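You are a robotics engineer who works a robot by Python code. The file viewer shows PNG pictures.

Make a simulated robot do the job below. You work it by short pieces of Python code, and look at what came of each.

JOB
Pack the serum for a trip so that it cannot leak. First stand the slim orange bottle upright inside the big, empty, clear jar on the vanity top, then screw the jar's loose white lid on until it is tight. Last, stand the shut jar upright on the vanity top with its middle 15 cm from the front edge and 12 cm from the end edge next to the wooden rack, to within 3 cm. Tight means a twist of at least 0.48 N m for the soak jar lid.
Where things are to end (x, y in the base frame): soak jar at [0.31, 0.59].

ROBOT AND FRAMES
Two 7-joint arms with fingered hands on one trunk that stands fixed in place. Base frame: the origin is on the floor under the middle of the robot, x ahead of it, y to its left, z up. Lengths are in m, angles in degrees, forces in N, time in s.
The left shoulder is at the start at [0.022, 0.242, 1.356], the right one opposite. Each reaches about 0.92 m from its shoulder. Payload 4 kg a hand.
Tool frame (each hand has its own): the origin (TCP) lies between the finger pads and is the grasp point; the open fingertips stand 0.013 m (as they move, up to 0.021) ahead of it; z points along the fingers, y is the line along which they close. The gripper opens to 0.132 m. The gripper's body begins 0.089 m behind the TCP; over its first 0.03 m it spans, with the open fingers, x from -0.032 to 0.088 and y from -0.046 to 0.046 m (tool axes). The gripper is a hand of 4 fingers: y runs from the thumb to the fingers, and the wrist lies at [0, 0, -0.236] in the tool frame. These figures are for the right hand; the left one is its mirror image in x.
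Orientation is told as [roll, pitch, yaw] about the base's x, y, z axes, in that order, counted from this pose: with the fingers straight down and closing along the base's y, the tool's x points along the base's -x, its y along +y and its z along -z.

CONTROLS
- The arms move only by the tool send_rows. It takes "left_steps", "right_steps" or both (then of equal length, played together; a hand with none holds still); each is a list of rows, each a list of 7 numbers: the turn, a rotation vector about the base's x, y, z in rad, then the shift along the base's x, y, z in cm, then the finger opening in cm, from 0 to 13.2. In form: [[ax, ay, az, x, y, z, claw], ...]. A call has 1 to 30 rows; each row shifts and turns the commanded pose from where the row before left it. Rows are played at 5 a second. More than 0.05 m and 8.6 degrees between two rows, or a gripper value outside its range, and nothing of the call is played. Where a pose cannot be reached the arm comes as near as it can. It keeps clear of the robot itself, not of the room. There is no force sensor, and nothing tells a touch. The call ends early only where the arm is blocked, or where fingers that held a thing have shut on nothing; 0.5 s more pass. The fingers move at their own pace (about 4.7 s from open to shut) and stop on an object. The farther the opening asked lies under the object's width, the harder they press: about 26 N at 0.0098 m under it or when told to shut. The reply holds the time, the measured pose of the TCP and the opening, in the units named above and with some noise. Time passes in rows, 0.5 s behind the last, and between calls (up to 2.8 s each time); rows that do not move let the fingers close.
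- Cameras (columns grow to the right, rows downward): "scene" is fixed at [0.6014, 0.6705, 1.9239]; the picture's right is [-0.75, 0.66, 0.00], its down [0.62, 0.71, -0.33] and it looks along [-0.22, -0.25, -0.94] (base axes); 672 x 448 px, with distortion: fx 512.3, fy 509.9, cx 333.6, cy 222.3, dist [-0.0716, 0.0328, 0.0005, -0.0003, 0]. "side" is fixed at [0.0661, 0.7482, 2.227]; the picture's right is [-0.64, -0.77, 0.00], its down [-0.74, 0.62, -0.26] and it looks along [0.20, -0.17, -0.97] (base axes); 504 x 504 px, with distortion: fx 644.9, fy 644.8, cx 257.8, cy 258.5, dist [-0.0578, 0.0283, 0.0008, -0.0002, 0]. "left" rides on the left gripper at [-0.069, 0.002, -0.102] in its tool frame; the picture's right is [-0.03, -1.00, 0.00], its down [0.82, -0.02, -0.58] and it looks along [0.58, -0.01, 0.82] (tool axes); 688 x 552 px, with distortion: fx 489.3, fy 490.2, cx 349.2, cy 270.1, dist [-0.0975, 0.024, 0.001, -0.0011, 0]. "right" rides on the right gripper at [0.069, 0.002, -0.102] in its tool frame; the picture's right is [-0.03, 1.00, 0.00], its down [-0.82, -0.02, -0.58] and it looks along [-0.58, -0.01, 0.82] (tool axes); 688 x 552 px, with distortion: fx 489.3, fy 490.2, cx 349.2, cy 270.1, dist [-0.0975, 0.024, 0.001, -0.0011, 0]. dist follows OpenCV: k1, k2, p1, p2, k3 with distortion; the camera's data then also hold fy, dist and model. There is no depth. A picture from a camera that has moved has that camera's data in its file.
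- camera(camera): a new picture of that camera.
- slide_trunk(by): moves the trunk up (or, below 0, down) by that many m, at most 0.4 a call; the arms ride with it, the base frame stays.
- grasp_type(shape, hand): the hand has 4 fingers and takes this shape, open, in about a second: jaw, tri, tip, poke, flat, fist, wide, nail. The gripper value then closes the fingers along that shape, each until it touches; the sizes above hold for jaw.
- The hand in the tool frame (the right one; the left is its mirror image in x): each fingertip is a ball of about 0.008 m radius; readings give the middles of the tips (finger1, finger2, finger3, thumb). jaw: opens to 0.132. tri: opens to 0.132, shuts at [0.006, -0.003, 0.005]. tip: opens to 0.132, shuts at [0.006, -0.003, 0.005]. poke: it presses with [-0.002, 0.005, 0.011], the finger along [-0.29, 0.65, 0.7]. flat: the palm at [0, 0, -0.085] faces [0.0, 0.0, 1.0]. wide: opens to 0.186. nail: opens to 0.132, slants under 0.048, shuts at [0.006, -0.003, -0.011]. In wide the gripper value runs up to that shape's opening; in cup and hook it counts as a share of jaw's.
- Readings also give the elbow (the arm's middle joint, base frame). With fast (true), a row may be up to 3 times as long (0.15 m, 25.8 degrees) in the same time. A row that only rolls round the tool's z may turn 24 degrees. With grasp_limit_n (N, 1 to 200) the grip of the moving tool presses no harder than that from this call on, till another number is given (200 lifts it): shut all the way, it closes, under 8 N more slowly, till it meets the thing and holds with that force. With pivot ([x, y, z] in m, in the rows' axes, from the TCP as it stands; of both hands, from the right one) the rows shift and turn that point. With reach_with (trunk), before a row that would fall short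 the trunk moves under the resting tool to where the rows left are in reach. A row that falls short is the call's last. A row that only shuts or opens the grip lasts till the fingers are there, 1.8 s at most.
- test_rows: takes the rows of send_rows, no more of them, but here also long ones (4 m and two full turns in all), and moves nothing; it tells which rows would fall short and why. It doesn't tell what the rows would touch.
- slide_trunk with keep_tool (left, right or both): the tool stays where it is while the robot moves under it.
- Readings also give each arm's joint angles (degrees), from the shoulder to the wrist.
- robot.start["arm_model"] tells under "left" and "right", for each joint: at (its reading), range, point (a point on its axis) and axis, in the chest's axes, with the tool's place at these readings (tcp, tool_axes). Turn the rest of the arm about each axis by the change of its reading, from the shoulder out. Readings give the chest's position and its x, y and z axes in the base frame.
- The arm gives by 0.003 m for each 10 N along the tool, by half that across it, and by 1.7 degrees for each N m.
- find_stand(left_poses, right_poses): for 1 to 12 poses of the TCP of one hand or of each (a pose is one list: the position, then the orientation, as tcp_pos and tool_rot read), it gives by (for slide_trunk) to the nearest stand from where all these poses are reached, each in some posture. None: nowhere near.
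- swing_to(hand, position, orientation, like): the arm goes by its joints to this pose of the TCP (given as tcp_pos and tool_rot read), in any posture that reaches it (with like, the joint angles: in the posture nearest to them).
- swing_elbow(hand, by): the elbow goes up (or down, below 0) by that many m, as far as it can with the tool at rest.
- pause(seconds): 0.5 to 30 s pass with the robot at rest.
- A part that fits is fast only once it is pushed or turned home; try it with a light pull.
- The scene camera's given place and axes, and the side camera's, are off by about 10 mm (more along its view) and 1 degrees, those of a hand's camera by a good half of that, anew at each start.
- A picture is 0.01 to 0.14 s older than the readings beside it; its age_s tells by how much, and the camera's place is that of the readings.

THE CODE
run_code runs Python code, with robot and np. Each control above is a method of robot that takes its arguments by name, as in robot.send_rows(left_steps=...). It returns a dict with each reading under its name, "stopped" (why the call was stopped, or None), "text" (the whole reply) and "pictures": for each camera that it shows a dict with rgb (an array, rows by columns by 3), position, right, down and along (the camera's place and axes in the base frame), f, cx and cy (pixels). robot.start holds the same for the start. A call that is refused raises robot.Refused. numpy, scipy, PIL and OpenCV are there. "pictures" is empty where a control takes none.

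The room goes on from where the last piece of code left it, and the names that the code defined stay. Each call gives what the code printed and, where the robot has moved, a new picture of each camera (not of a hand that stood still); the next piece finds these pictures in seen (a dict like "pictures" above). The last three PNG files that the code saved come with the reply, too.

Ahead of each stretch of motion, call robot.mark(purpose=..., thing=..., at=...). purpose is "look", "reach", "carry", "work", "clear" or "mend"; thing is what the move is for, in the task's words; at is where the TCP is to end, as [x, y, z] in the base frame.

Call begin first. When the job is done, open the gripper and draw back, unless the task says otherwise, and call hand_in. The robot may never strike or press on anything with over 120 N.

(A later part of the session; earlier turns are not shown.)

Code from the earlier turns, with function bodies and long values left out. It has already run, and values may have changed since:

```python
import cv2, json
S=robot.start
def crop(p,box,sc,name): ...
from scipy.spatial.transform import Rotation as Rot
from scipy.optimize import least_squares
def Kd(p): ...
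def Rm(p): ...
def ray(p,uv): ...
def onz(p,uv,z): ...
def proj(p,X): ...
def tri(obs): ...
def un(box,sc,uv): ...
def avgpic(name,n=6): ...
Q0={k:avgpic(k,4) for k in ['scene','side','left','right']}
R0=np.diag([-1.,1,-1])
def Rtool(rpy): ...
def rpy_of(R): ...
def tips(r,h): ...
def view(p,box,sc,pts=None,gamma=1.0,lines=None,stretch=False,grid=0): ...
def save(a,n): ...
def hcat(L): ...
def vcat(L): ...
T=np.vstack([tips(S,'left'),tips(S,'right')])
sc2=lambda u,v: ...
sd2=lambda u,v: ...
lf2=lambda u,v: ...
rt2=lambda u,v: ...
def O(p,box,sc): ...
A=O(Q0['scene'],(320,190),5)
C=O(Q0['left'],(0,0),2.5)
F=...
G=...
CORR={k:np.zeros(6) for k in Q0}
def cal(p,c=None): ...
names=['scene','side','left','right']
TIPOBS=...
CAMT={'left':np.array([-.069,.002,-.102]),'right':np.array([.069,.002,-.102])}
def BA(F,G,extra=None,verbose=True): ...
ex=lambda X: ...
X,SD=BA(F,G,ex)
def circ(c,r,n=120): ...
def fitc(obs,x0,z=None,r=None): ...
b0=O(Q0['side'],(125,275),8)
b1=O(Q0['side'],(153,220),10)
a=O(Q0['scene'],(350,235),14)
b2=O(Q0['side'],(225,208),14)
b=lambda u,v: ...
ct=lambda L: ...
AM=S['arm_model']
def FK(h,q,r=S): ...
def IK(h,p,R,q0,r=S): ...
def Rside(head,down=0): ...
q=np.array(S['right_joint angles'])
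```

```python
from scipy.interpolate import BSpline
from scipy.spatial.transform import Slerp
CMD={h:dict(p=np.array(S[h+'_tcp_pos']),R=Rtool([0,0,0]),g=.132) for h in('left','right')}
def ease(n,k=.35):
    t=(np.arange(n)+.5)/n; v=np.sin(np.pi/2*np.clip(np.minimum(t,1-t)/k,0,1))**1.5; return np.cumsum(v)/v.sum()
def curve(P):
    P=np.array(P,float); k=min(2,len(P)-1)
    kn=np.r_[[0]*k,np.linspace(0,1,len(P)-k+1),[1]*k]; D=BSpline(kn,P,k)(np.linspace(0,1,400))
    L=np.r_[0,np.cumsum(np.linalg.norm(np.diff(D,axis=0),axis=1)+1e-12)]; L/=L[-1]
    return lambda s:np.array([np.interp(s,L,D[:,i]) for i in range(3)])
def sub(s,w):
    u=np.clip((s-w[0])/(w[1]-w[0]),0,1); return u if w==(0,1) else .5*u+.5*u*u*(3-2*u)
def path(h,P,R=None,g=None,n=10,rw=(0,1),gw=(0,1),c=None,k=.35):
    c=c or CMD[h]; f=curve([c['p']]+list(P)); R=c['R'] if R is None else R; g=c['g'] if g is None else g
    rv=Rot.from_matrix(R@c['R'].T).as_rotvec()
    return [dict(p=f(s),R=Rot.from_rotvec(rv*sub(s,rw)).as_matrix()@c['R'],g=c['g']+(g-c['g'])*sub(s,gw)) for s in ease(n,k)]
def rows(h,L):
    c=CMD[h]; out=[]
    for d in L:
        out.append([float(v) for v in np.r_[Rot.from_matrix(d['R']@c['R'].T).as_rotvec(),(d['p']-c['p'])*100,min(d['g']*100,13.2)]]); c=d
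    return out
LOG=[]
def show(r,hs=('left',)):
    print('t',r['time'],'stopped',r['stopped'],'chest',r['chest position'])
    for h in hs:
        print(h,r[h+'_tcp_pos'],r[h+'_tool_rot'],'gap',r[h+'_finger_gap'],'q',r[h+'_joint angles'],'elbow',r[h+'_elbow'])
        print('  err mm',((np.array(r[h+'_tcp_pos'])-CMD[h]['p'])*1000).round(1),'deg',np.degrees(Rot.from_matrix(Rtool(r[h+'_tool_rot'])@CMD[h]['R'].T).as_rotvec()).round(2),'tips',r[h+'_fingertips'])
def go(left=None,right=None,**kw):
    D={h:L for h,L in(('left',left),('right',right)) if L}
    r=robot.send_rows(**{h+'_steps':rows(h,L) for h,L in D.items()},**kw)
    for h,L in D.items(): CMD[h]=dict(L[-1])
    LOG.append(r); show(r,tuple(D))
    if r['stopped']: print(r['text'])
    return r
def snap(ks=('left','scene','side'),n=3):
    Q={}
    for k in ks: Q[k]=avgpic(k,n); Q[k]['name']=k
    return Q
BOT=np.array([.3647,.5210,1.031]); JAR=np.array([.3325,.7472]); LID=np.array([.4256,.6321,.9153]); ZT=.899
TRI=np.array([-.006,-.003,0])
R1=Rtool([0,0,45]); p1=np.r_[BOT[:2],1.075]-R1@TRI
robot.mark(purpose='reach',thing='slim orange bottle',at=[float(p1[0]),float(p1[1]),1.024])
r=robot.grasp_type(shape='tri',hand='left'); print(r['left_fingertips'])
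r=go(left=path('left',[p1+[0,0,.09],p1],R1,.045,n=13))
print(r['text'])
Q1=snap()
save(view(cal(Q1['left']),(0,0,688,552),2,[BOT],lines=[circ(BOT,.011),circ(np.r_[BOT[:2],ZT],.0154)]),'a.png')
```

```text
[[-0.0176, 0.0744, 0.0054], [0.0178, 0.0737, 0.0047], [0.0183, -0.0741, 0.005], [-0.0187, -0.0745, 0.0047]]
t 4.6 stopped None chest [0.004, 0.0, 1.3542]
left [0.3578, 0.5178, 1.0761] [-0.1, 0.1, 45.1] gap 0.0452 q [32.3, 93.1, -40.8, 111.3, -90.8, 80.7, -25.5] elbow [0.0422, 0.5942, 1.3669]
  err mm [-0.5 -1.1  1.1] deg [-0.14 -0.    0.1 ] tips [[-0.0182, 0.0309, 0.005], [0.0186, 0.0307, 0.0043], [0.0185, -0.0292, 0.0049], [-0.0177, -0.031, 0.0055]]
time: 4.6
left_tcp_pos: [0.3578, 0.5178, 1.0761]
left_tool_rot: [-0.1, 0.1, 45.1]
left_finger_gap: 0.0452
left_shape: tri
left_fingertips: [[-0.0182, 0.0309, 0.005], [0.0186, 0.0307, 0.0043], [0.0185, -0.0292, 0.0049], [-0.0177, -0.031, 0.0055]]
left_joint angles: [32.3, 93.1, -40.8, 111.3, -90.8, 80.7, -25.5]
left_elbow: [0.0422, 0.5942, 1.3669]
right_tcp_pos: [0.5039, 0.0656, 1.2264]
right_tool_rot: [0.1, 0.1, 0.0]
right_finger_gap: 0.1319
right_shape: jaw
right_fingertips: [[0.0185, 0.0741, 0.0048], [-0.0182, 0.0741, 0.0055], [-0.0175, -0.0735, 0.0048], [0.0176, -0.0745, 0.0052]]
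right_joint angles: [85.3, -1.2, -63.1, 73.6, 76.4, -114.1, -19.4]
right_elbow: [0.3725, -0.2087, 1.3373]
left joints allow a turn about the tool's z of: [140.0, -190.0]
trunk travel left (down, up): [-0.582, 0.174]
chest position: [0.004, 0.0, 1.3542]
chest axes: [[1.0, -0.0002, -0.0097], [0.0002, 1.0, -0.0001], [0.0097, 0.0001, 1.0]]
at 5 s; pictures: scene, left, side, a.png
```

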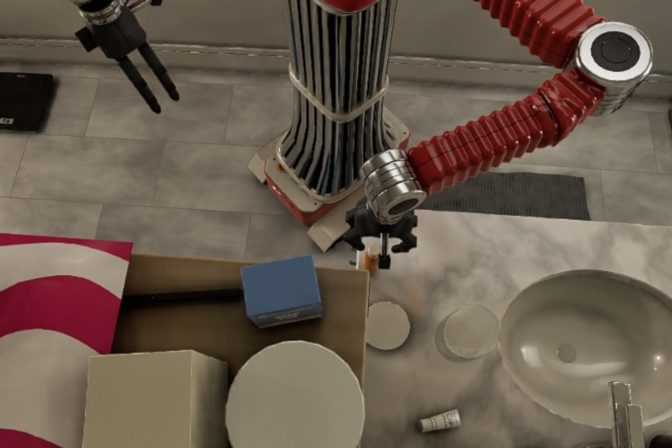

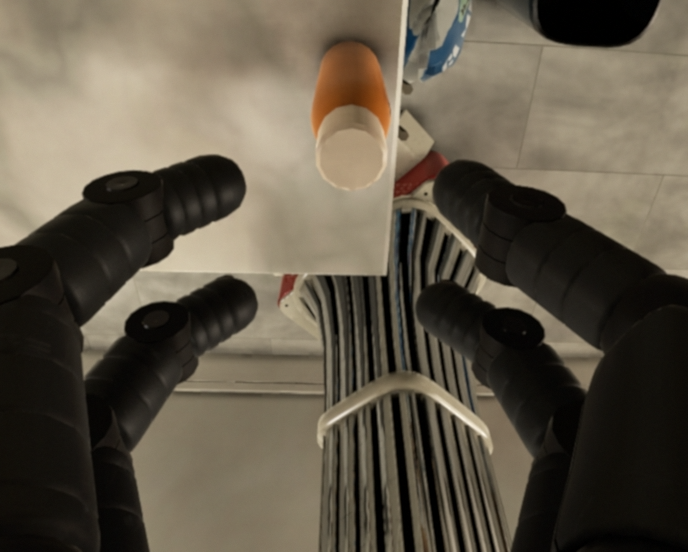

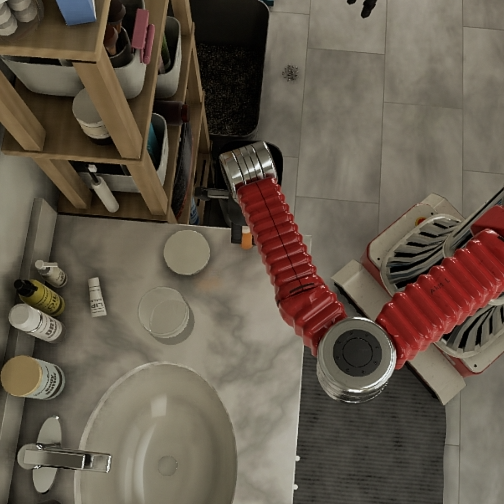

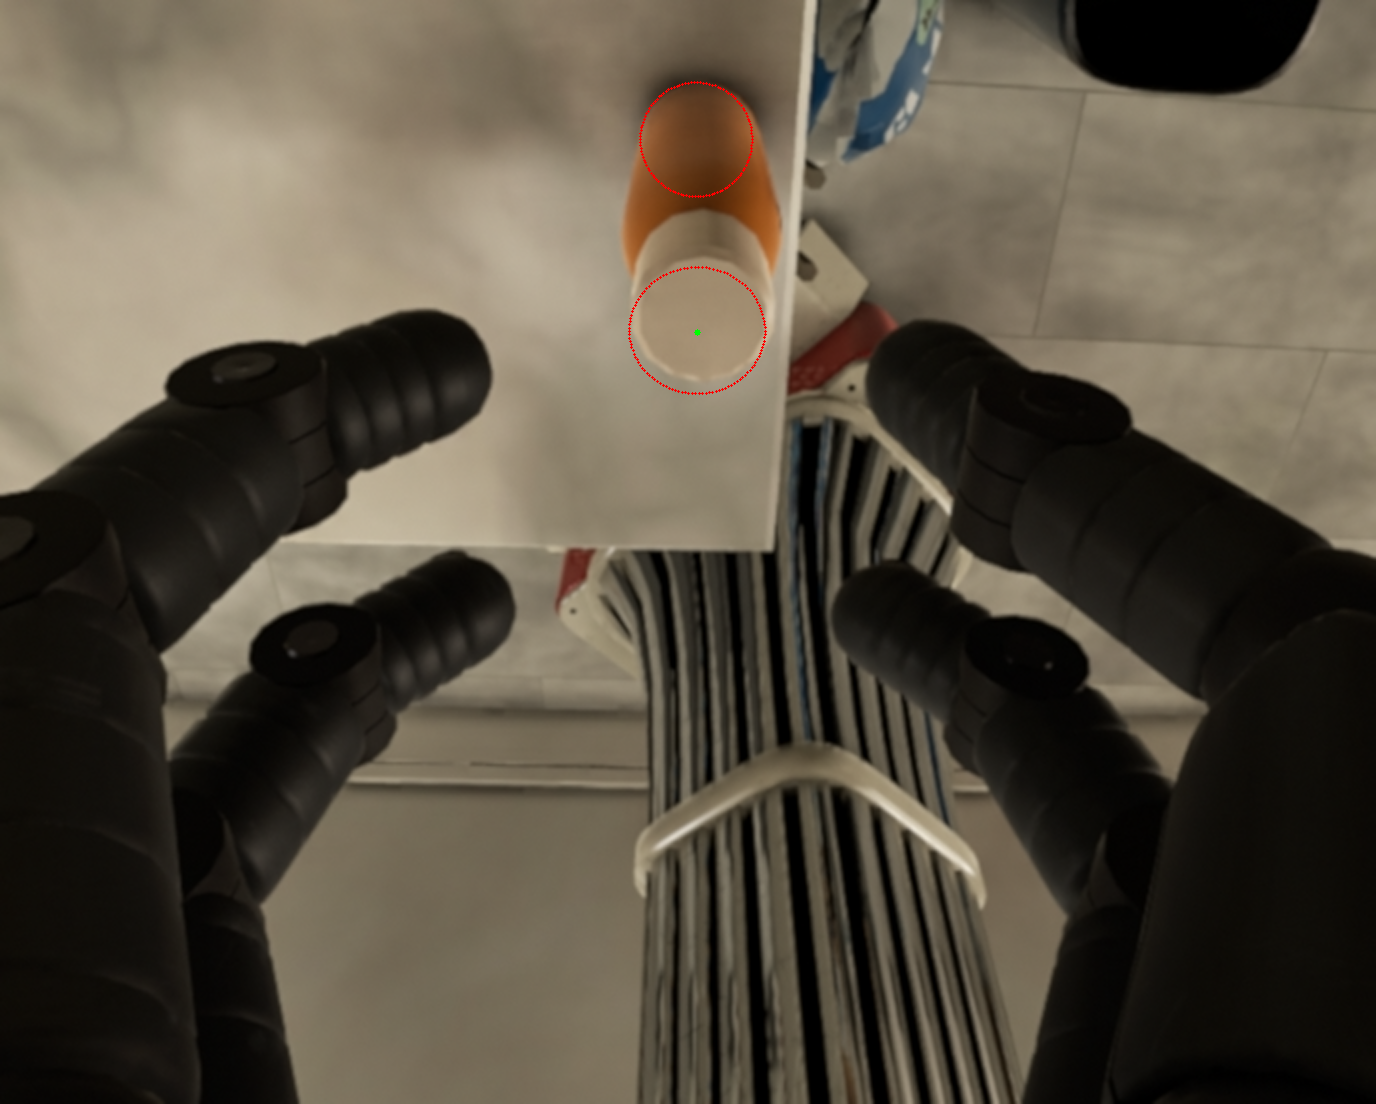

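```python
l1=O(Q1['left'],(0,0),2)
for k in ['t1','t2','t3','t5','s1','s3','corner']: print(k,(proj(cal(Q1['left']),X[k])[0]*2+.5).round(1))
def toolf(r,h,P): return (np.array(P)-np.array(r[h+'_tcp_pos']))@Rtool(r[h+'_tool_rot'])
def ontoolx(r,h,ob,x):
    o,v=ray(cal(ob[0]),ob[1]); o=toolf(r,h,o); v=v@Rtool(r[h+'_tool_rot']); return (o+v*(x-o[0])/v[0]).round(4)
print('cam',toolf(r,'left',Q1['left']['position']))
for uv,x in [((428,375),-.018),((245,368),-.027),((-10,540),-.028),((928,382),-.018),((1053,402),-.027),((462,607),.018),((312,638),.009),((884,613),.018),((1028,651),.009)]:
    print(uv,ontoolx(r,'left',l1(*uv),x))
save(hcat([view(Q1['left'],(295,30,415,200),6,stretch=True),view(Q1['left'],(350,240,420,300),6)]),'a.png')
save(hcat([view(Q1['side'],(290,215,330,260),12),view(Q0['left'],(195,0,285,40),8,stretch=True)]),'b.png')
save(view(Q1['scene'],(330,180,440,290),8,gamma=.55),'c.png')
```

```text
t1 [1087.  531.]
t2 [1248.   532.5]
t3 [1319.5  349.2]
t5 [1027.7  334.6]
s1 [846.  386.3]
s3 [568.2 609.1]
corner [762.8 546.6]
cam [-0.06975841  0.00146817 -0.10172462]
(428, 375) [-0.018   0.0307  0.0057]
(245, 368) [-0.027   0.0449 -0.0115]
(-10, 540) [-0.028   0.0527 -0.0441]
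(928, 382) [-0.018  -0.0311  0.0066]
(1053, 402) [-0.027  -0.0381 -0.0158]
(462, 607) [0.018  0.0305 0.005 ]
(312, 638) [ 0.009   0.0448 -0.0126]
(884, 613) [ 0.018  -0.0301  0.0053]
(1028, 651) [ 0.009  -0.0443 -0.0128]
at 5 s; pictures: a.png, b.png, c.png
```

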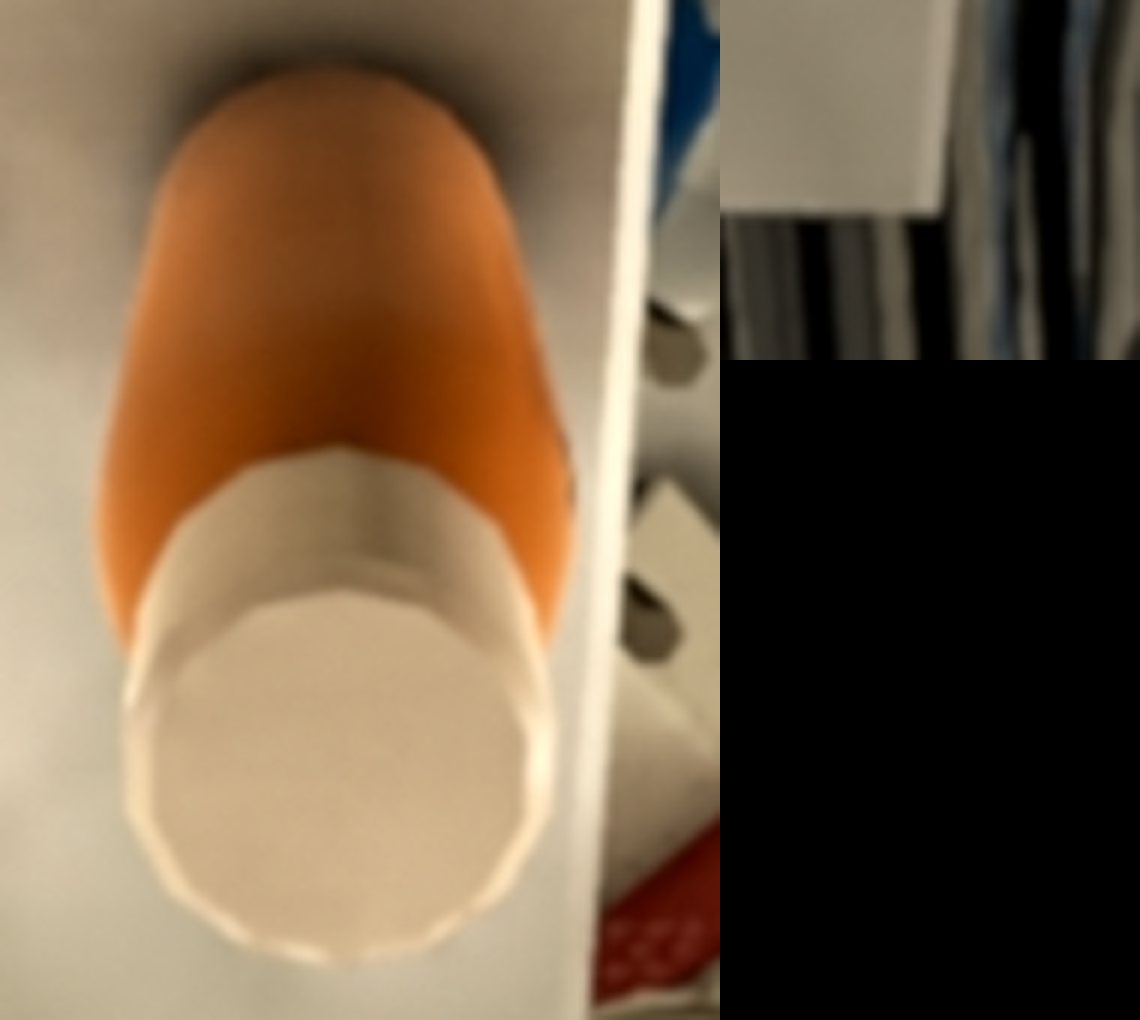

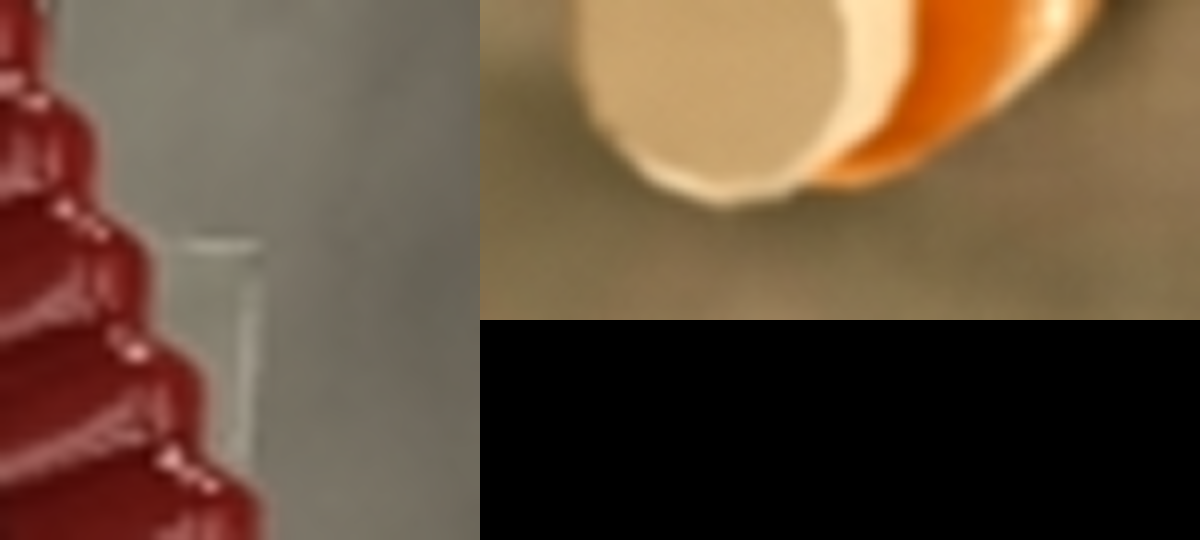

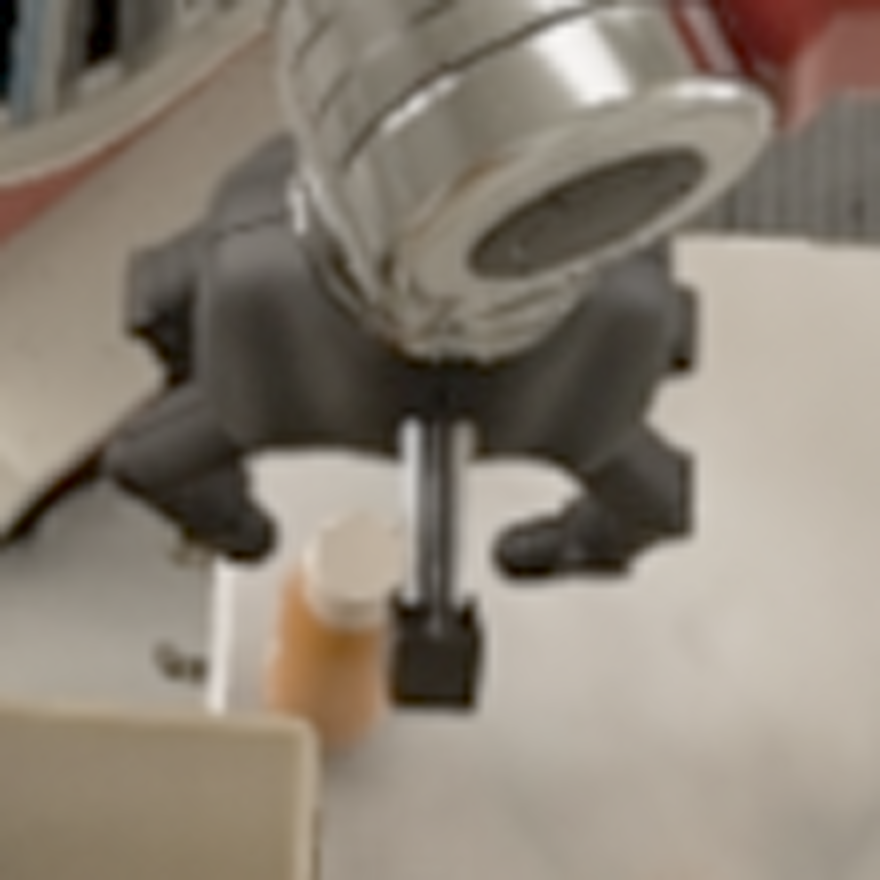

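```python
z1=O(Q1['left'],(295,30),6); z0=O(Q0['left'],(195,0),8)
a=O(Q0['scene'],(350,235),14)
F['btop']=([a(350,205),b2(917-630,228),z0(714-480,45),z1(338,772)],None,.7)
F['corner']=([A(203,83),C(975,207),O(Q1['left'],(350,240),6)(938-720,214),O(Q1['side'],(290,215),12)(259,243)],None,1)
F['s1'][0].append(l1(851,387)); F['s3'][0].append(l1(573,610)); F['t3'][0].append(l1(1326,351)); F['t5'][0].append(l1(1033,335))
F.pop('jtop'); F.pop('stain')
X,SD=BA(F,G,ex,verbose=['btop','corner','s1','s3','t3','t5','lid','lip1','rack'])
print(SD['btop'],SD['corner'])
print('cap top',fitc([z1(150,770),z1(170,680),z1(250,612),z1(340,590),z1(430,612),z1(500,670),z1(527,770),z1(490,870),z1(420,935),z1(340,952),z1(250,935),z1(180,870)],[.36,.52,1.03,.01],z=X['btop'][2]))
print('cap edge',fitc([z1(125,720),z1(127,800),z1(165,885),z1(555,720),z1(552,800),z1(510,885)],[.36,.52,1.03,.01],z=X['btop'][2]-.002))
print('base',fitc([z1(160,185),z1(200,125),z1(260,80),z1(330,64),z1(400,80),z1(460,125),z1(497,180)],[.36,.52,.9,.015],z=X['corner'][2]+.002))
print([robot.camera(camera='left')['pictures']['left']['position'] for i in range(3)])
J={k:dict(Q0[k],rgb=(Q0[k]['rgb']*4+Q1[k]['rgb']*3+avgpic(k,12)['rgb']*12)/19) for k in('scene','side')}
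def hp(p,box,sc,lines=None,gain=7,sig=4):
    g=np.asarray(p['rgb'],float).mean(2); g=128+gain*(g-cv2.GaussianBlur(g,(0,0),sig)); return view(dict(cal(p),rgb=np.repeat(g[...,None],3,2)),box,sc,lines=lines)
save(hp(J['scene'],(428,297,508,370),14),'a.png'); save(hp(J['side'],(130,280,202,352),14),'b.png')
```

```text
t3 [ 0.6679 -0.3935  0.0002] [-0.1  0.1  0.  -0.3  0.  -0.  -0.2 -0. ]
t5 [ 0.38   -0.0995 -0.0004] [ 0.1 -0.  -0.3 -0.1  0.   0.2]
s1 [0.2089 0.1192 0.2369] [ 0.3  0.2 -0.  -0.   0.2  0.   0.  -0. ]
s3 [-0.2314  0.1197  0.2373] [ 0.2 -0.1  0.   0.1 -0.1 -0.1]
rack [0.5125 0.6201 1.5441] [ 0.2  0.2  0.3 -0.2]
lip1 [0.4476 0.867  0.9036] [ 0.  0.  0. -0.]
corner [0.2907 0.4057 0.9042] [ 0.1 -0.7  0.1 -0.1 -0.2 -0.1 -0.3 -0.1]
btop [0.3665 0.5217 1.0284] [ 0.1  0.5  0.   0.4  0.2 -0.9 -0.3  0.3]
lid [0.4276 0.6331 0.9151] [-0. -0. -0.  0.]
d [-0.         -0.00076556 -0.00184901]
scene [  7.6  -2.3 -19.8] [ 0.42 -0.27 -0.03] [1.5 1.4 2. ]
side [2.1 4.8 8.3] [-0.34  0.17  0.05] [2.  1.9 2.7]
left [ 2.8  1.1 -3.1] [0.28 0.13 0.14] [0.4 0.9 1.4]
right [-0.2 -0.7 -9.4] [-0.66  0.32  0.23] [0.5 0.9 1.5]
[0.0004348  0.00040458 0.00173475] [0.00088638 0.000983   0.00253724]
cap top (array([0.3664, 0.5216, 1.0284, 0.0105]), array([-0.2,  0.1, -0.1,  0. ,  0. ,  0.2, -0.1, -0.3,  0.1,  0.1,  0.2, -0.1,  0. ]))
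cap edge (array([0.3664, 0.5214, 1.0264, 0.0121]), array([-0. , -0.1,  0.1,  0.1, -0. , -0. ,  0. ]))
base (array([0.3666, 0.5218, 0.9062, 0.0162]), array([ 0.1, -0.2, -0. ,  0.1,  0. , -0.1,  0.1,  0. ]))
[array([0.406 , 0.5685, 1.1777]), array([0.406 , 0.5685, 1.1777]), array([0.406 , 0.5685, 1.1777])]
at 5 s; pictures: a.png, b.png
```

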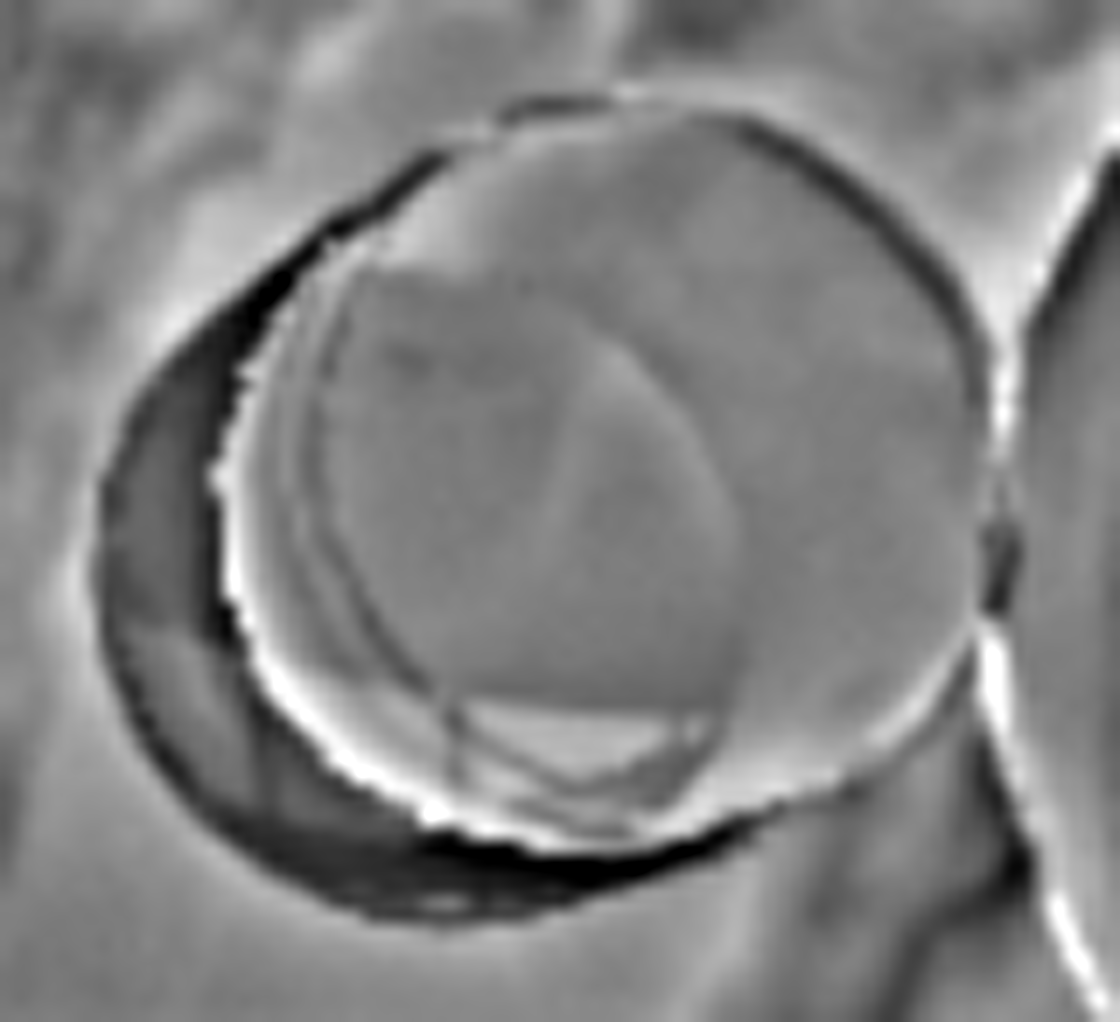

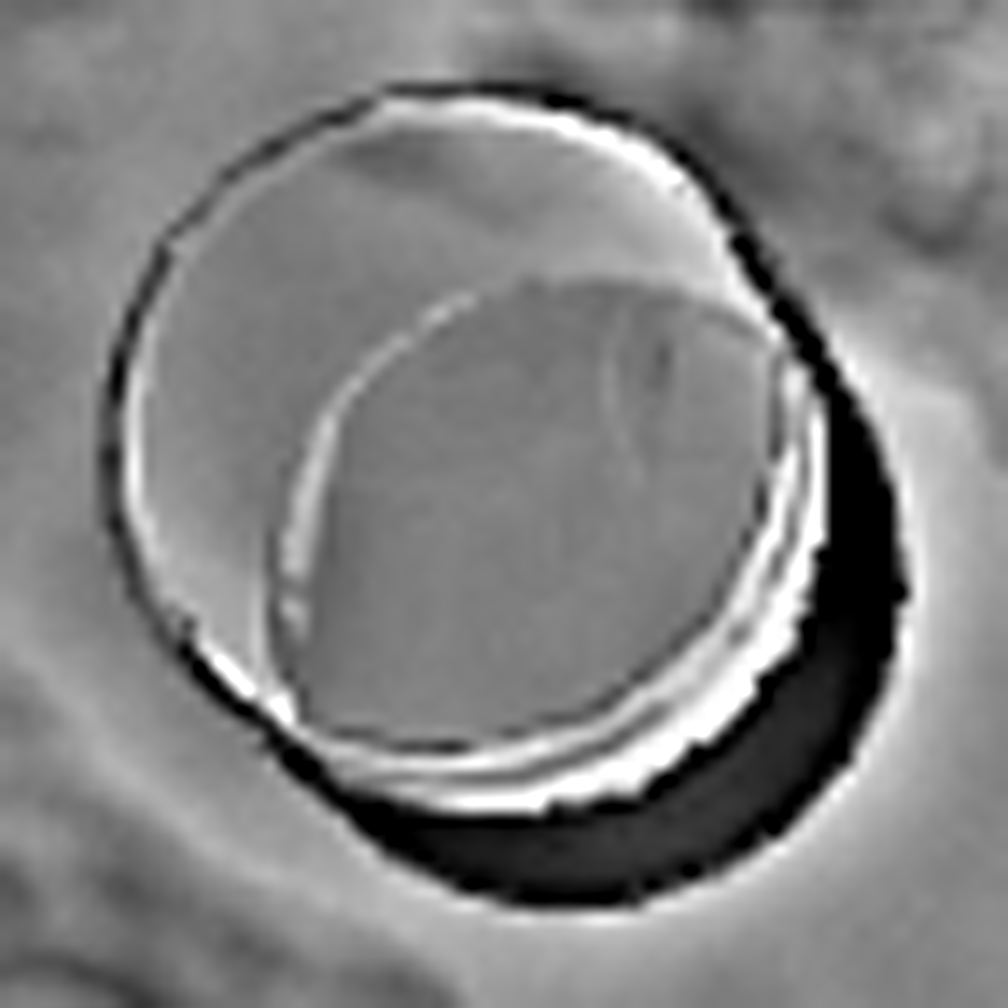

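```python
ja=O(J['scene'],(428,297),14); jb=O(J['side'],(130,280),14)
print('inner',fitc([ja(318,430),ja(335,540),ja(385,645),ja(455,718),ja(345,320),ja(975,400),ja(935,280),ja(850,190),ja(750,130),jb(440,747),jb(560,725),jb(660,665),jb(740,570),jb(778,430),jb(450,105),jb(580,130),jb(300,148),jb(180,265),jb(130,430),jb(165,580)],[.33,.74,1.03,.045]))
print('outer',fitc([ja(298,430),ja(315,555),ja(460,758),ja(570,100),ja(740,112),ja(870,185),ja(960,280),jb(450,85),jb(570,100),jb(310,125),jb(170,245),jb(110,420),jb(140,575),jb(440,780),jb(600,738),jb(735,630),jb(798,480)],[.33,.74,1.03,.045]))
print('base',fitc([ja(92,560),ja(120,710),ja(220,850),ja(340,915),ja(450,927),ja(580,905),ja(125,415),jb(910,590),jb(880,725),jb(790,840),jb(680,895),jb(570,912),jb(440,885),jb(885,450)],[.33,.74,.9,.045]))
print('floor',fitc([ja(560,305),ja(660,385),ja(740,510),ja(738,660),ja(700,770),jb(570,278),jb(690,298),jb(460,295),jb(360,370),jb(290,480),jb(270,590),jb(290,690)],[.33,.74,.9,.045]))
def fingerpts(ty,ty2):
    out=[]
    for x,sg,t in[(-.018,1,ty),(-.018,-1,ty),(.018,1,ty2),(.018,-1,ty2)]:
        d=t-.0307; K=np.array([[x,sg*t,.005],[x,sg*(.0448+.8*d),-.0125-.15*d],[x,sg*(.053+.45*d),-.044-.15*d],[x,sg*.035,-.089]])
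        for i in range(3): out+=list(np.linspace(K[i],K[i+1],12))
    return np.array(out)
for th in [0,10,15,20,30]:
    o=[]
    for off in [0,.004,.008,.012,.018]:
        Pp=fingerpts(.022,.022)-[-.018,0,.005]; c,s=np.cos(np.radians(th)),np.sin(np.radians(th))
        h=Pp[:,0]*c+Pp[:,2]*s-off; up=Pp[:,0]*s-Pp[:,2]*c; rad=np.hypot(h,Pp[:,1])
        for dep in np.arange(-.01,.04,.0005):
            d=np.hypot(np.maximum(.0435-rad,0),np.maximum(up-dep,0))
            if d.min()<.008: break
        o.append(round(dep*1000,1))
    print(th,o)
```

```text
inner (array([0.335 , 0.7475, 1.0379, 0.043 ]), array([ 0.3,  0.1,  0.1, -0.2, -0.4, -1.8,  0.2,  0.4,  1.3,  0.3,  0.1, -0.2,  0. , -0.2, -0. , -0.7,  0.2,  0.1,  0.3,  0.3]))
outer (array([0.3347, 0.7477, 1.0363, 0.0462]), array([-0.3, -0.1,  0.1,  0.4,  0.2, -0.4, -0.2,  0.3,  0.1, -0.1,  0.1,  0. , -0.4,  0.7, -0.2,  0.1, -0.3]))
base (array([0.3346, 0.7479, 0.9036, 0.0482]), array([-0.4, -0.2,  0.4,  0.2, -0.5,  0.4,  0.3, -0.3,  0.3,  0.5, -0.3, -0.3, -0.1, -0. ]))
floor (array([0.3352, 0.7481, 0.9163, 0.0435]), array([ 0.2, -0.4,  0.8, -0.8,  0.1, -0.3, -0.1,  0.7, -0.3, -0.2,  0.1,  0.2]))
0 [np.float64(-7.5), np.float64(-6.0), np.float64(-2.0), np.float64(2.0), np.float64(6.0)]
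10 [np.float64(-1.5), np.float64(0.5), np.float64(5.0), np.float64(7.5), np.float64(5.0)]
15 [np.float64(2.0), np.float64(4.0), np.float64(8.5), np.float64(7.0), np.float64(4.0)]
20 [np.float64(5.0), np.float64(8.0), np.float64(7.5), np.float64(6.5), np.float64(3.5)]
30 [np.float64(8.0), np.float64(7.0), np.float64(6.0), np.float64(4.5), np.float64(2.0)]
at 5 s; pictures: none, as the robot has not moved
```

```python
BOT=np.array([.3665,.5216,1.0284]); JAR=np.array([.3348,.7477]); ZR=1.038
PIN=np.array([-.018,.0004,.005]); BIAS=np.array([-.0003,-.0007,.0007])
R2=Rtool([0,15,45]); p2=BOT-[0,0,.0058]-R2@PIN-BIAS
L=path('left',[p2+[0,0,.025],p2],R2,.038,n=8,rw=(0,.8))
R3=Rtool([0,15,110]); p3=np.r_[JAR,1.18]-R3@PIN
L2=path('left',[p2+[0,0,.16],p3],R3,n=20,c=L[-1],rw=(.1,1))
print(robot.test_rows(left_steps=rows('left',L+L2))['text'])
robot.mark(purpose='reach',thing='slim orange bottle',at=p2.tolist())
r=go(left=L)
Q2=snap()
save(view(cal(Q2['left']),(170,20,520,380),3,np.vstack([BOT,tips(r,'left')]),gamma=.7,lines=[circ(BOT,.0105),circ(np.r_[BOT[:2],.904],.0162)]),'a.png')
```

```text
every row is in reach
left fingertips at the last pose, as now bent (base frame): [[0.305, 0.737, 1.182], [0.317, 0.705, 1.191], [0.374, 0.726, 1.191], [0.363, 0.759, 1.182]]
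t 6.5 stopped None chest [0.0041, 0.0001, 1.3542]
left [0.3548, 0.5097, 1.0329] [-0.1, 14.9, 44.9] gap 0.037 q [32.0, 83.0, -41.0, 97.3, -84.7, 89.7, -34.0] elbow [0.0746, 0.5901, 1.3127]
  err mm [-0.9 -0.9  1.5] deg [ 0.   -0.14 -0.07] tips [[-0.018, 0.0269, 0.0046], [0.0179, 0.0269, 0.0052], [0.0183, -0.0272, 0.0047], [-0.0172, -0.0266, 0.0065]]
at 6 s; pictures: scene, left, side, a.png
```

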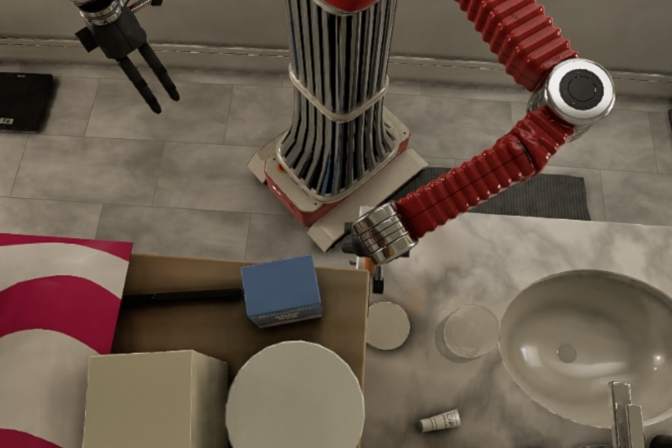

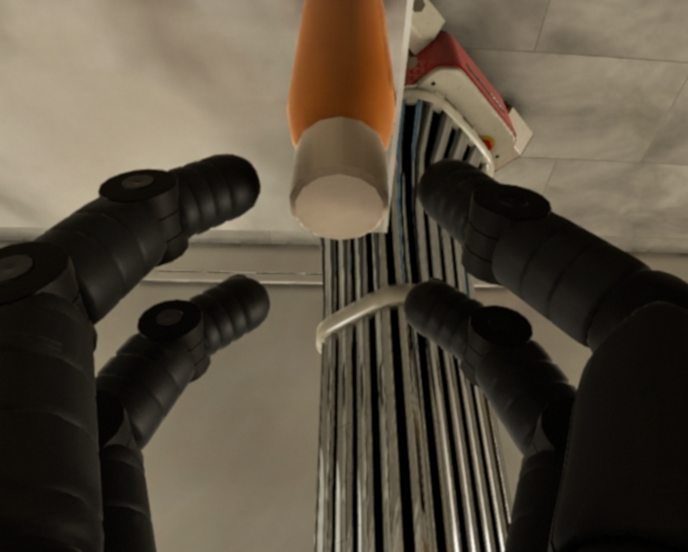

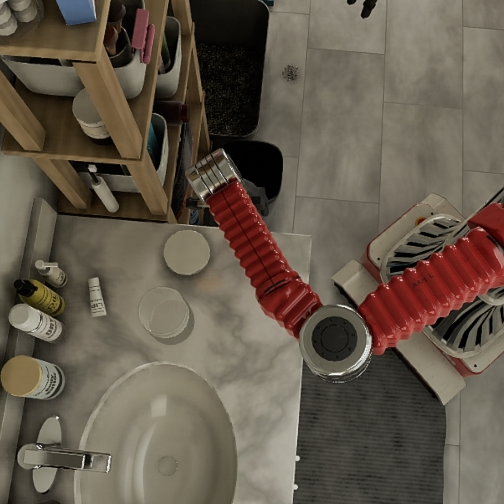

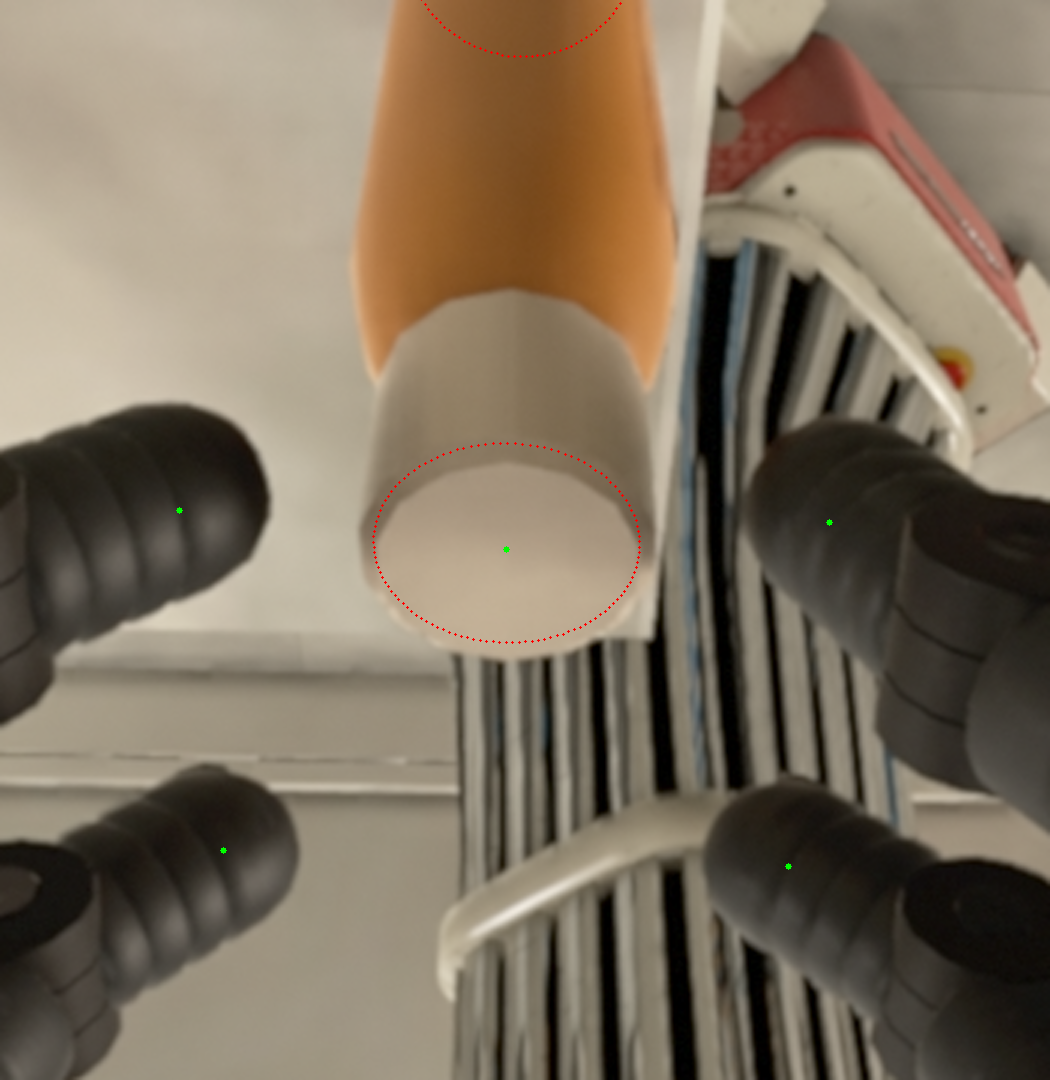

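```python
def cal(p,c=None,e=None):
    c=CORR[p['name']] if c is None else c
    c=c+(p.get('e',0) if e is None else e)
    R=Rm(p); u,s,vt=np.linalg.svd(R); R=u@vt
    q=dict(p); q['position']=np.array(p['position'])+R@c[:3]; R2=R@Rot.from_rotvec(c[3:]).as_matrix()
    q['right'],q['down'],q['along']=R2.T; return q
def BA(F,G,extra=None,verbose=True):
    keys=list(F); hp_={id(p):p for k in keys for p,uv in F[k][0] if p['name'] in('left','right')}; ids=list(hp_); m=27+6*len(ids)
    x0=np.concatenate([CORR[n] for n in names]+[np.zeros(3+6*len(ids))]+[tri([(cal(p),uv) for p,uv in F[k][0]])[0] for k in keys])
    def res(x,rep=False):
        c={n:x[6*i:6*i+6] for i,n in enumerate(names)}; X=dict(zip(keys,x[m:].reshape(-1,3))); r=[]; cache={}; d=x[24:27]; E=dict(zip(ids,x[27:m].reshape(-1,6)))
        def cp(p):
            if id(p) not in cache: cache[id(p)]=cal(p,c[p['name']],E.get(id(p),0))
            return cache[id(p)]
        for n in names:
            s=np.array([.007,.007,.012,.012,.012,.012])*(1 if n in('scene','side') else .5); r+=list(c[n]/s)
        for e in E.values(): r+=list(e/np.array([.0004]*3+[.0015]*3))
        for k in keys:
            obs,z,sg=F[k]; e=np.concatenate([proj(cp(p),X[k])[0]-uv for p,uv in obs]); r+=list(e/sg)
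            if z is not None: r.append((X[k][2]-z)/.002)
            if rep and (verbose is True or k in verbose): print(k,X[k].round(4),e.round(1))
        for (p,uv),Xk,sg in G: r+=list((proj(cp(p),Xk)[0]-uv)/sg)
        pp={h:cal(Q0[h],c[h],0) for h in('left','right')}
        for (p,uv),h,t in TIPOBS:
            t=np.array(t)+[0,np.sign(t[1])*d[1],d[2]]
            r+=list((proj(pp[h],p['position']+R0@(t-CAMT[h]))[0]-uv)/2)
        r+=list(d/.0015)
        if extra: r+=list(extra(X))
        return np.array(r)
    s=least_squares(res,x0,loss='soft_l1',f_scale=2,x_scale=.01,max_nfev=15)
    if verbose: res(s.x,True)
    sd=np.sqrt(np.diag(np.linalg.inv(s.jac.T@s.jac)))
    for i,n in enumerate(names):
        CORR[n]=s.x[6*i:6*i+6]; print(n,(CORR[n][:3]*1000).round(1),np.degrees(CORR[n][3:]).round(2),(sd[6*i:6*i+3]*1000).round(1))
    for i,e in zip(ids,s.x[27:m].reshape(-1,6)): hp_[i]['e']=e
    return dict(zip(keys,s.x[m:].reshape(-1,3))),dict(zip(keys,sd[m:].reshape(-1,3)))
z2=O(Q2['left'],(170,20),3)
F['btop'][0].append(z2(508,566)); F['corner'][0].append(z2(653,638)); F['s1'][0].append(z2(790,190)); F['s2'][0].append(z2(980,409))
X,SD=BA(F,G,ex,verbose=['btop','corner','s1','s3','lid','lip1'])
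print(SD['btop'])
tp=tips(r,'left'); mid=(tp[0]+tp[3])/2; print(tp.round(4),mid.round(4),'cap-mid',((X['btop']-mid)@Rtool([0,0,45])*1000).round(1))
print('cap top',fitc([z2(508,462),z2(377,550),z2(638,560),z2(508,658),z2(440,478),z2(575,478)],[.36,.52,1.03,.01],z=X['btop'][2]))
print('cap top',fitc([z1(150,770),z1(170,680),z1(250,612),z1(340,590),z1(430,612),z1(500,670),z1(527,770),z1(490,870),z1(420,935),z1(340,952),z1(250,935),z1(180,870)],[.36,.52,1.03,.01],z=X['btop'][2]))
```

```text
s1 [0.2075 0.1186 0.2394] [ 0.3  0.1 -0.1 -0.1  0.3  0.   0.1 -0.  -0.2 -0.1]
s3 [-0.2325  0.1188  0.2398] [ 0.2 -0.   0.   0.  -0.1 -0.1]
lip1 [0.4469 0.8662 0.9037] [ 0.  0.  0. -0.]
corner [0.2902 0.405  0.9037] [-0.1 -0.6  0.4 -0.2  0.2 -0.7 -0.3 -0.1 -0.6  0.4]
btop [0.3661 0.5214 1.0293] [ 0.1  0.4  0.   0.3 -0.2 -0.6  0.   0.7 -0.1 -0.2]
lid [0.427  0.6326 0.9154] [-0. -0. -0.  0.]
scene [  7.1  -1.  -19.2] [ 0.53 -0.24 -0.05] [1.8 1.7 2.1]
side [0.2 3.9 9.1] [-0.38  0.28  0.03] [2.3 2.2 3. ]
left [ 2.7  0.7 -2.5] [0.17 0.17 0.11] [0.4 0.8 1.3]
right [ 0.  -0.6 -8.9] [-0.53  0.23  0.2 ] [0.6 0.9 1.5]
[0.00058616 0.000521   0.00129869]
[[0.3473 0.5402 1.0238]
 [0.3226 0.5156 1.0324]
 [0.3606 0.4771 1.0331]
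 [0.3842 0.5014 1.0222]] [0.3657 0.5208 1.023 ] cap-mid [-0.7  0.2 -6.3]
cap top (array([0.366 , 0.5213, 1.0293, 0.0103]), array([ 0.1, -0. , -0.1,  0. , -0.1,  0. ,  0. ]))
cap top (array([0.3661, 0.5214, 1.0293, 0.0104]), array([-0.2,  0.1, -0.1,  0. ,  0.1,  0.2, -0.1, -0.3,  0.1,  0.1,  0.2, -0.1,  0. ]))
at 6 s; pictures: none, as the robot has not moved
```

```python
c=CMD['left']
r=go(left=[dict(c,g=.018),dict(c,g=.018)],grasp_limit_n=12)
Q3=snap(('left',))
save(view(cal(Q3['left']),(170,20,520,380),3,np.vstack([X['btop'],tips(r,'left')]),gamma=.7,lines=[circ(X['btop'],.0104)]),'a.png')
```

```text
t 8.0 stopped None chest [0.0041, 0.0001, 1.3542]
left [0.3548, 0.5121, 1.0328] [-0.1, 14.9, 44.9] gap 0.0179 q [32.0, 83.0, -41.0, 97.2, -84.7, 89.7, -34.1] elbow [0.0746, 0.5901, 1.3127]
  err mm [-0.9  1.5  1.4] deg [ 0.   -0.14 -0.07] tips [[-0.0179, 0.0179, 0.0047], [0.0181, 0.0079, 0.0016], [0.0179, -0.0082, 0.002], [-0.0182, -0.0177, 0.0047]]
at 8 s; pictures: scene, left, side, a.png
```

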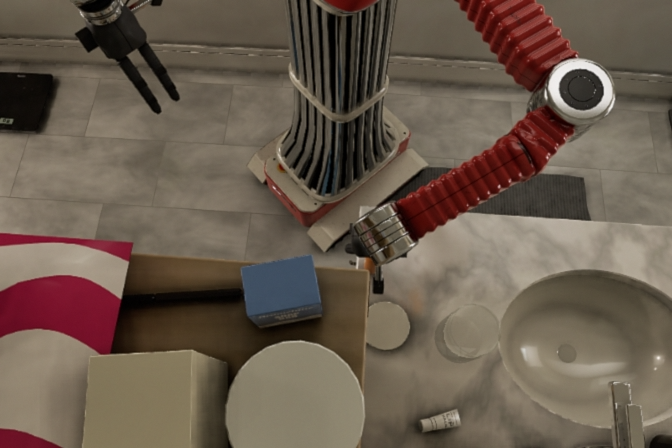

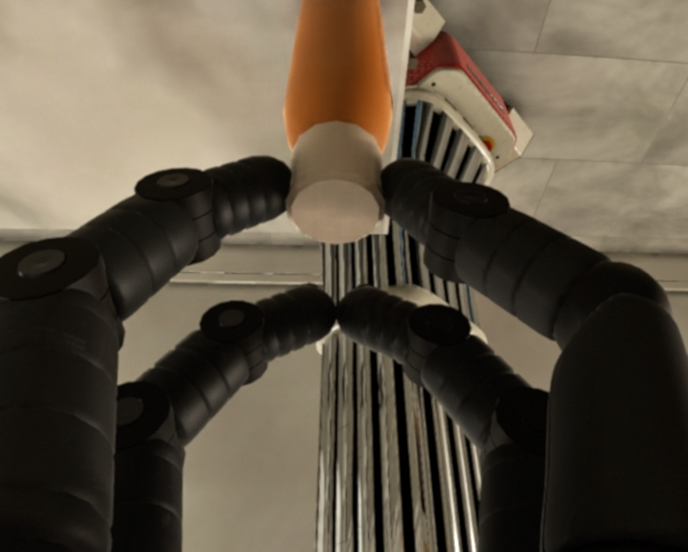

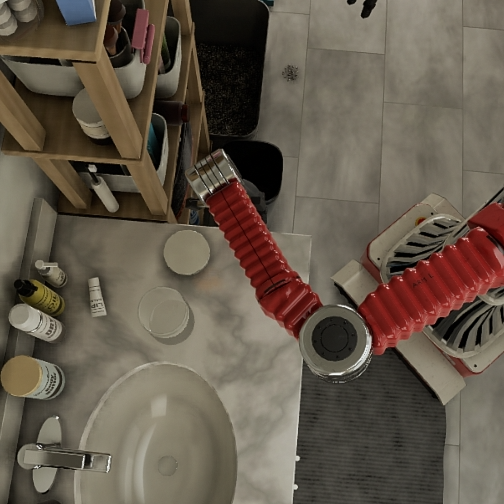

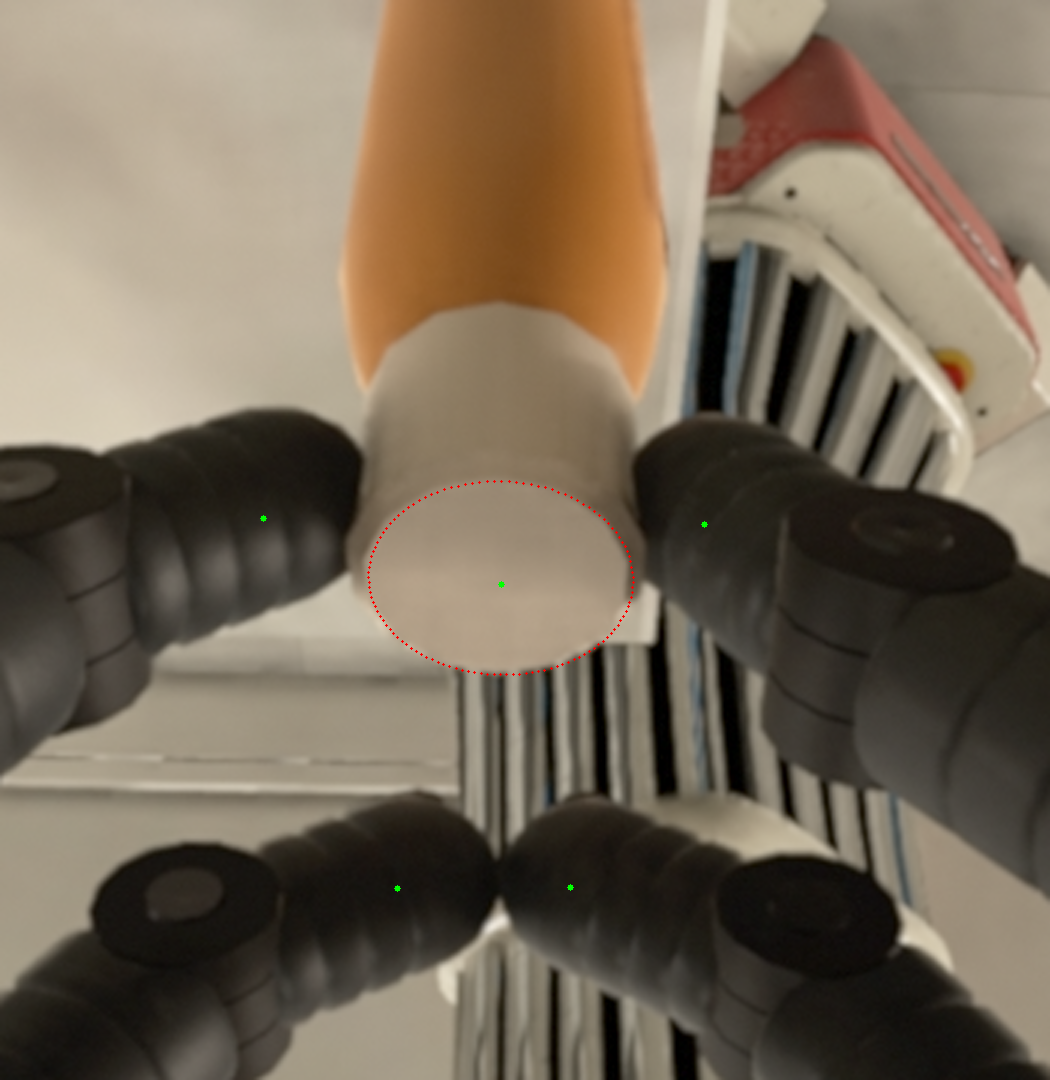

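```python
dirv=lambda a:np.array([np.cos(np.radians(a)),np.sin(np.radians(a)),0])
JAR=np.array([.3342,.7472]); BIAS=np.array([-.0006,-.0004,.0012])
R3=Rtool([0,15,110]); p3=np.r_[JAR,1.176]+.008*dirv(110)-R3@PIN-BIAS
c=CMD['left']; up=np.r_[c['p'][:2],p3[2]+.008]
L=path('left',[up,np.r_[(c['p'][:2]*.25+p3[:2]*.75),p3[2]+.012],p3],R3,n=22,rw=(.15,1))
for d in L[::2]:
    q=d['p']+d['R']@PIN; print(round(np.linalg.norm(q[:2]-JAR),3),round(q[2]-.121,3),end=' | ')
print(robot.test_rows(left_steps=rows('left',L))['text'])
robot.mark(purpose='carry',thing='slim orange bottle',at=[float(p3[0]),float(p3[1]),1.038])
r=go(left=L)
Q4=snap()
save(view(cal(Q4['left']),(0,0,688,400),2,tips(r,'left'),lines=[circ(np.r_[JAR,ZR],.043)]),'a.png')
```

```text
0.227 0.902 | 0.227 0.913 | 0.226 0.942 | 0.219 0.983 | 0.201 1.026 | 0.166 1.057 | 0.12 1.064 | 0.073 1.063 | 0.032 1.06 | 0.004 1.056 | 0.007 1.054 | every row is in reach
left fingertips at the last pose, as now bent (base frame): [[0.314, 0.749, 1.176], [0.335, 0.72, 1.188], [0.35, 0.726, 1.188], [0.347, 0.761, 1.176]]
t 13.0 stopped None chest [0.0042, 0.0001, 1.3542]
left [0.3363, 0.7392, 1.1847] [0.1, 15.1, 110.0] gap 0.018 q [43.5, 87.1, -26.6, 56.0, -85.9, 105.5, -9.9] elbow [0.0632, 0.5981, 1.3497]
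  err mm [-1.6 -0.9  0.4] deg [-0.13  0.06 -0.03] tips [[-0.0182, 0.0192, 0.0048], [0.0186, 0.0144, 0.0042], [0.0181, -0.0131, 0.004], [-0.0182, -0.0177, 0.0047]]
at 13 s; pictures: scene, left, side, a.png
```

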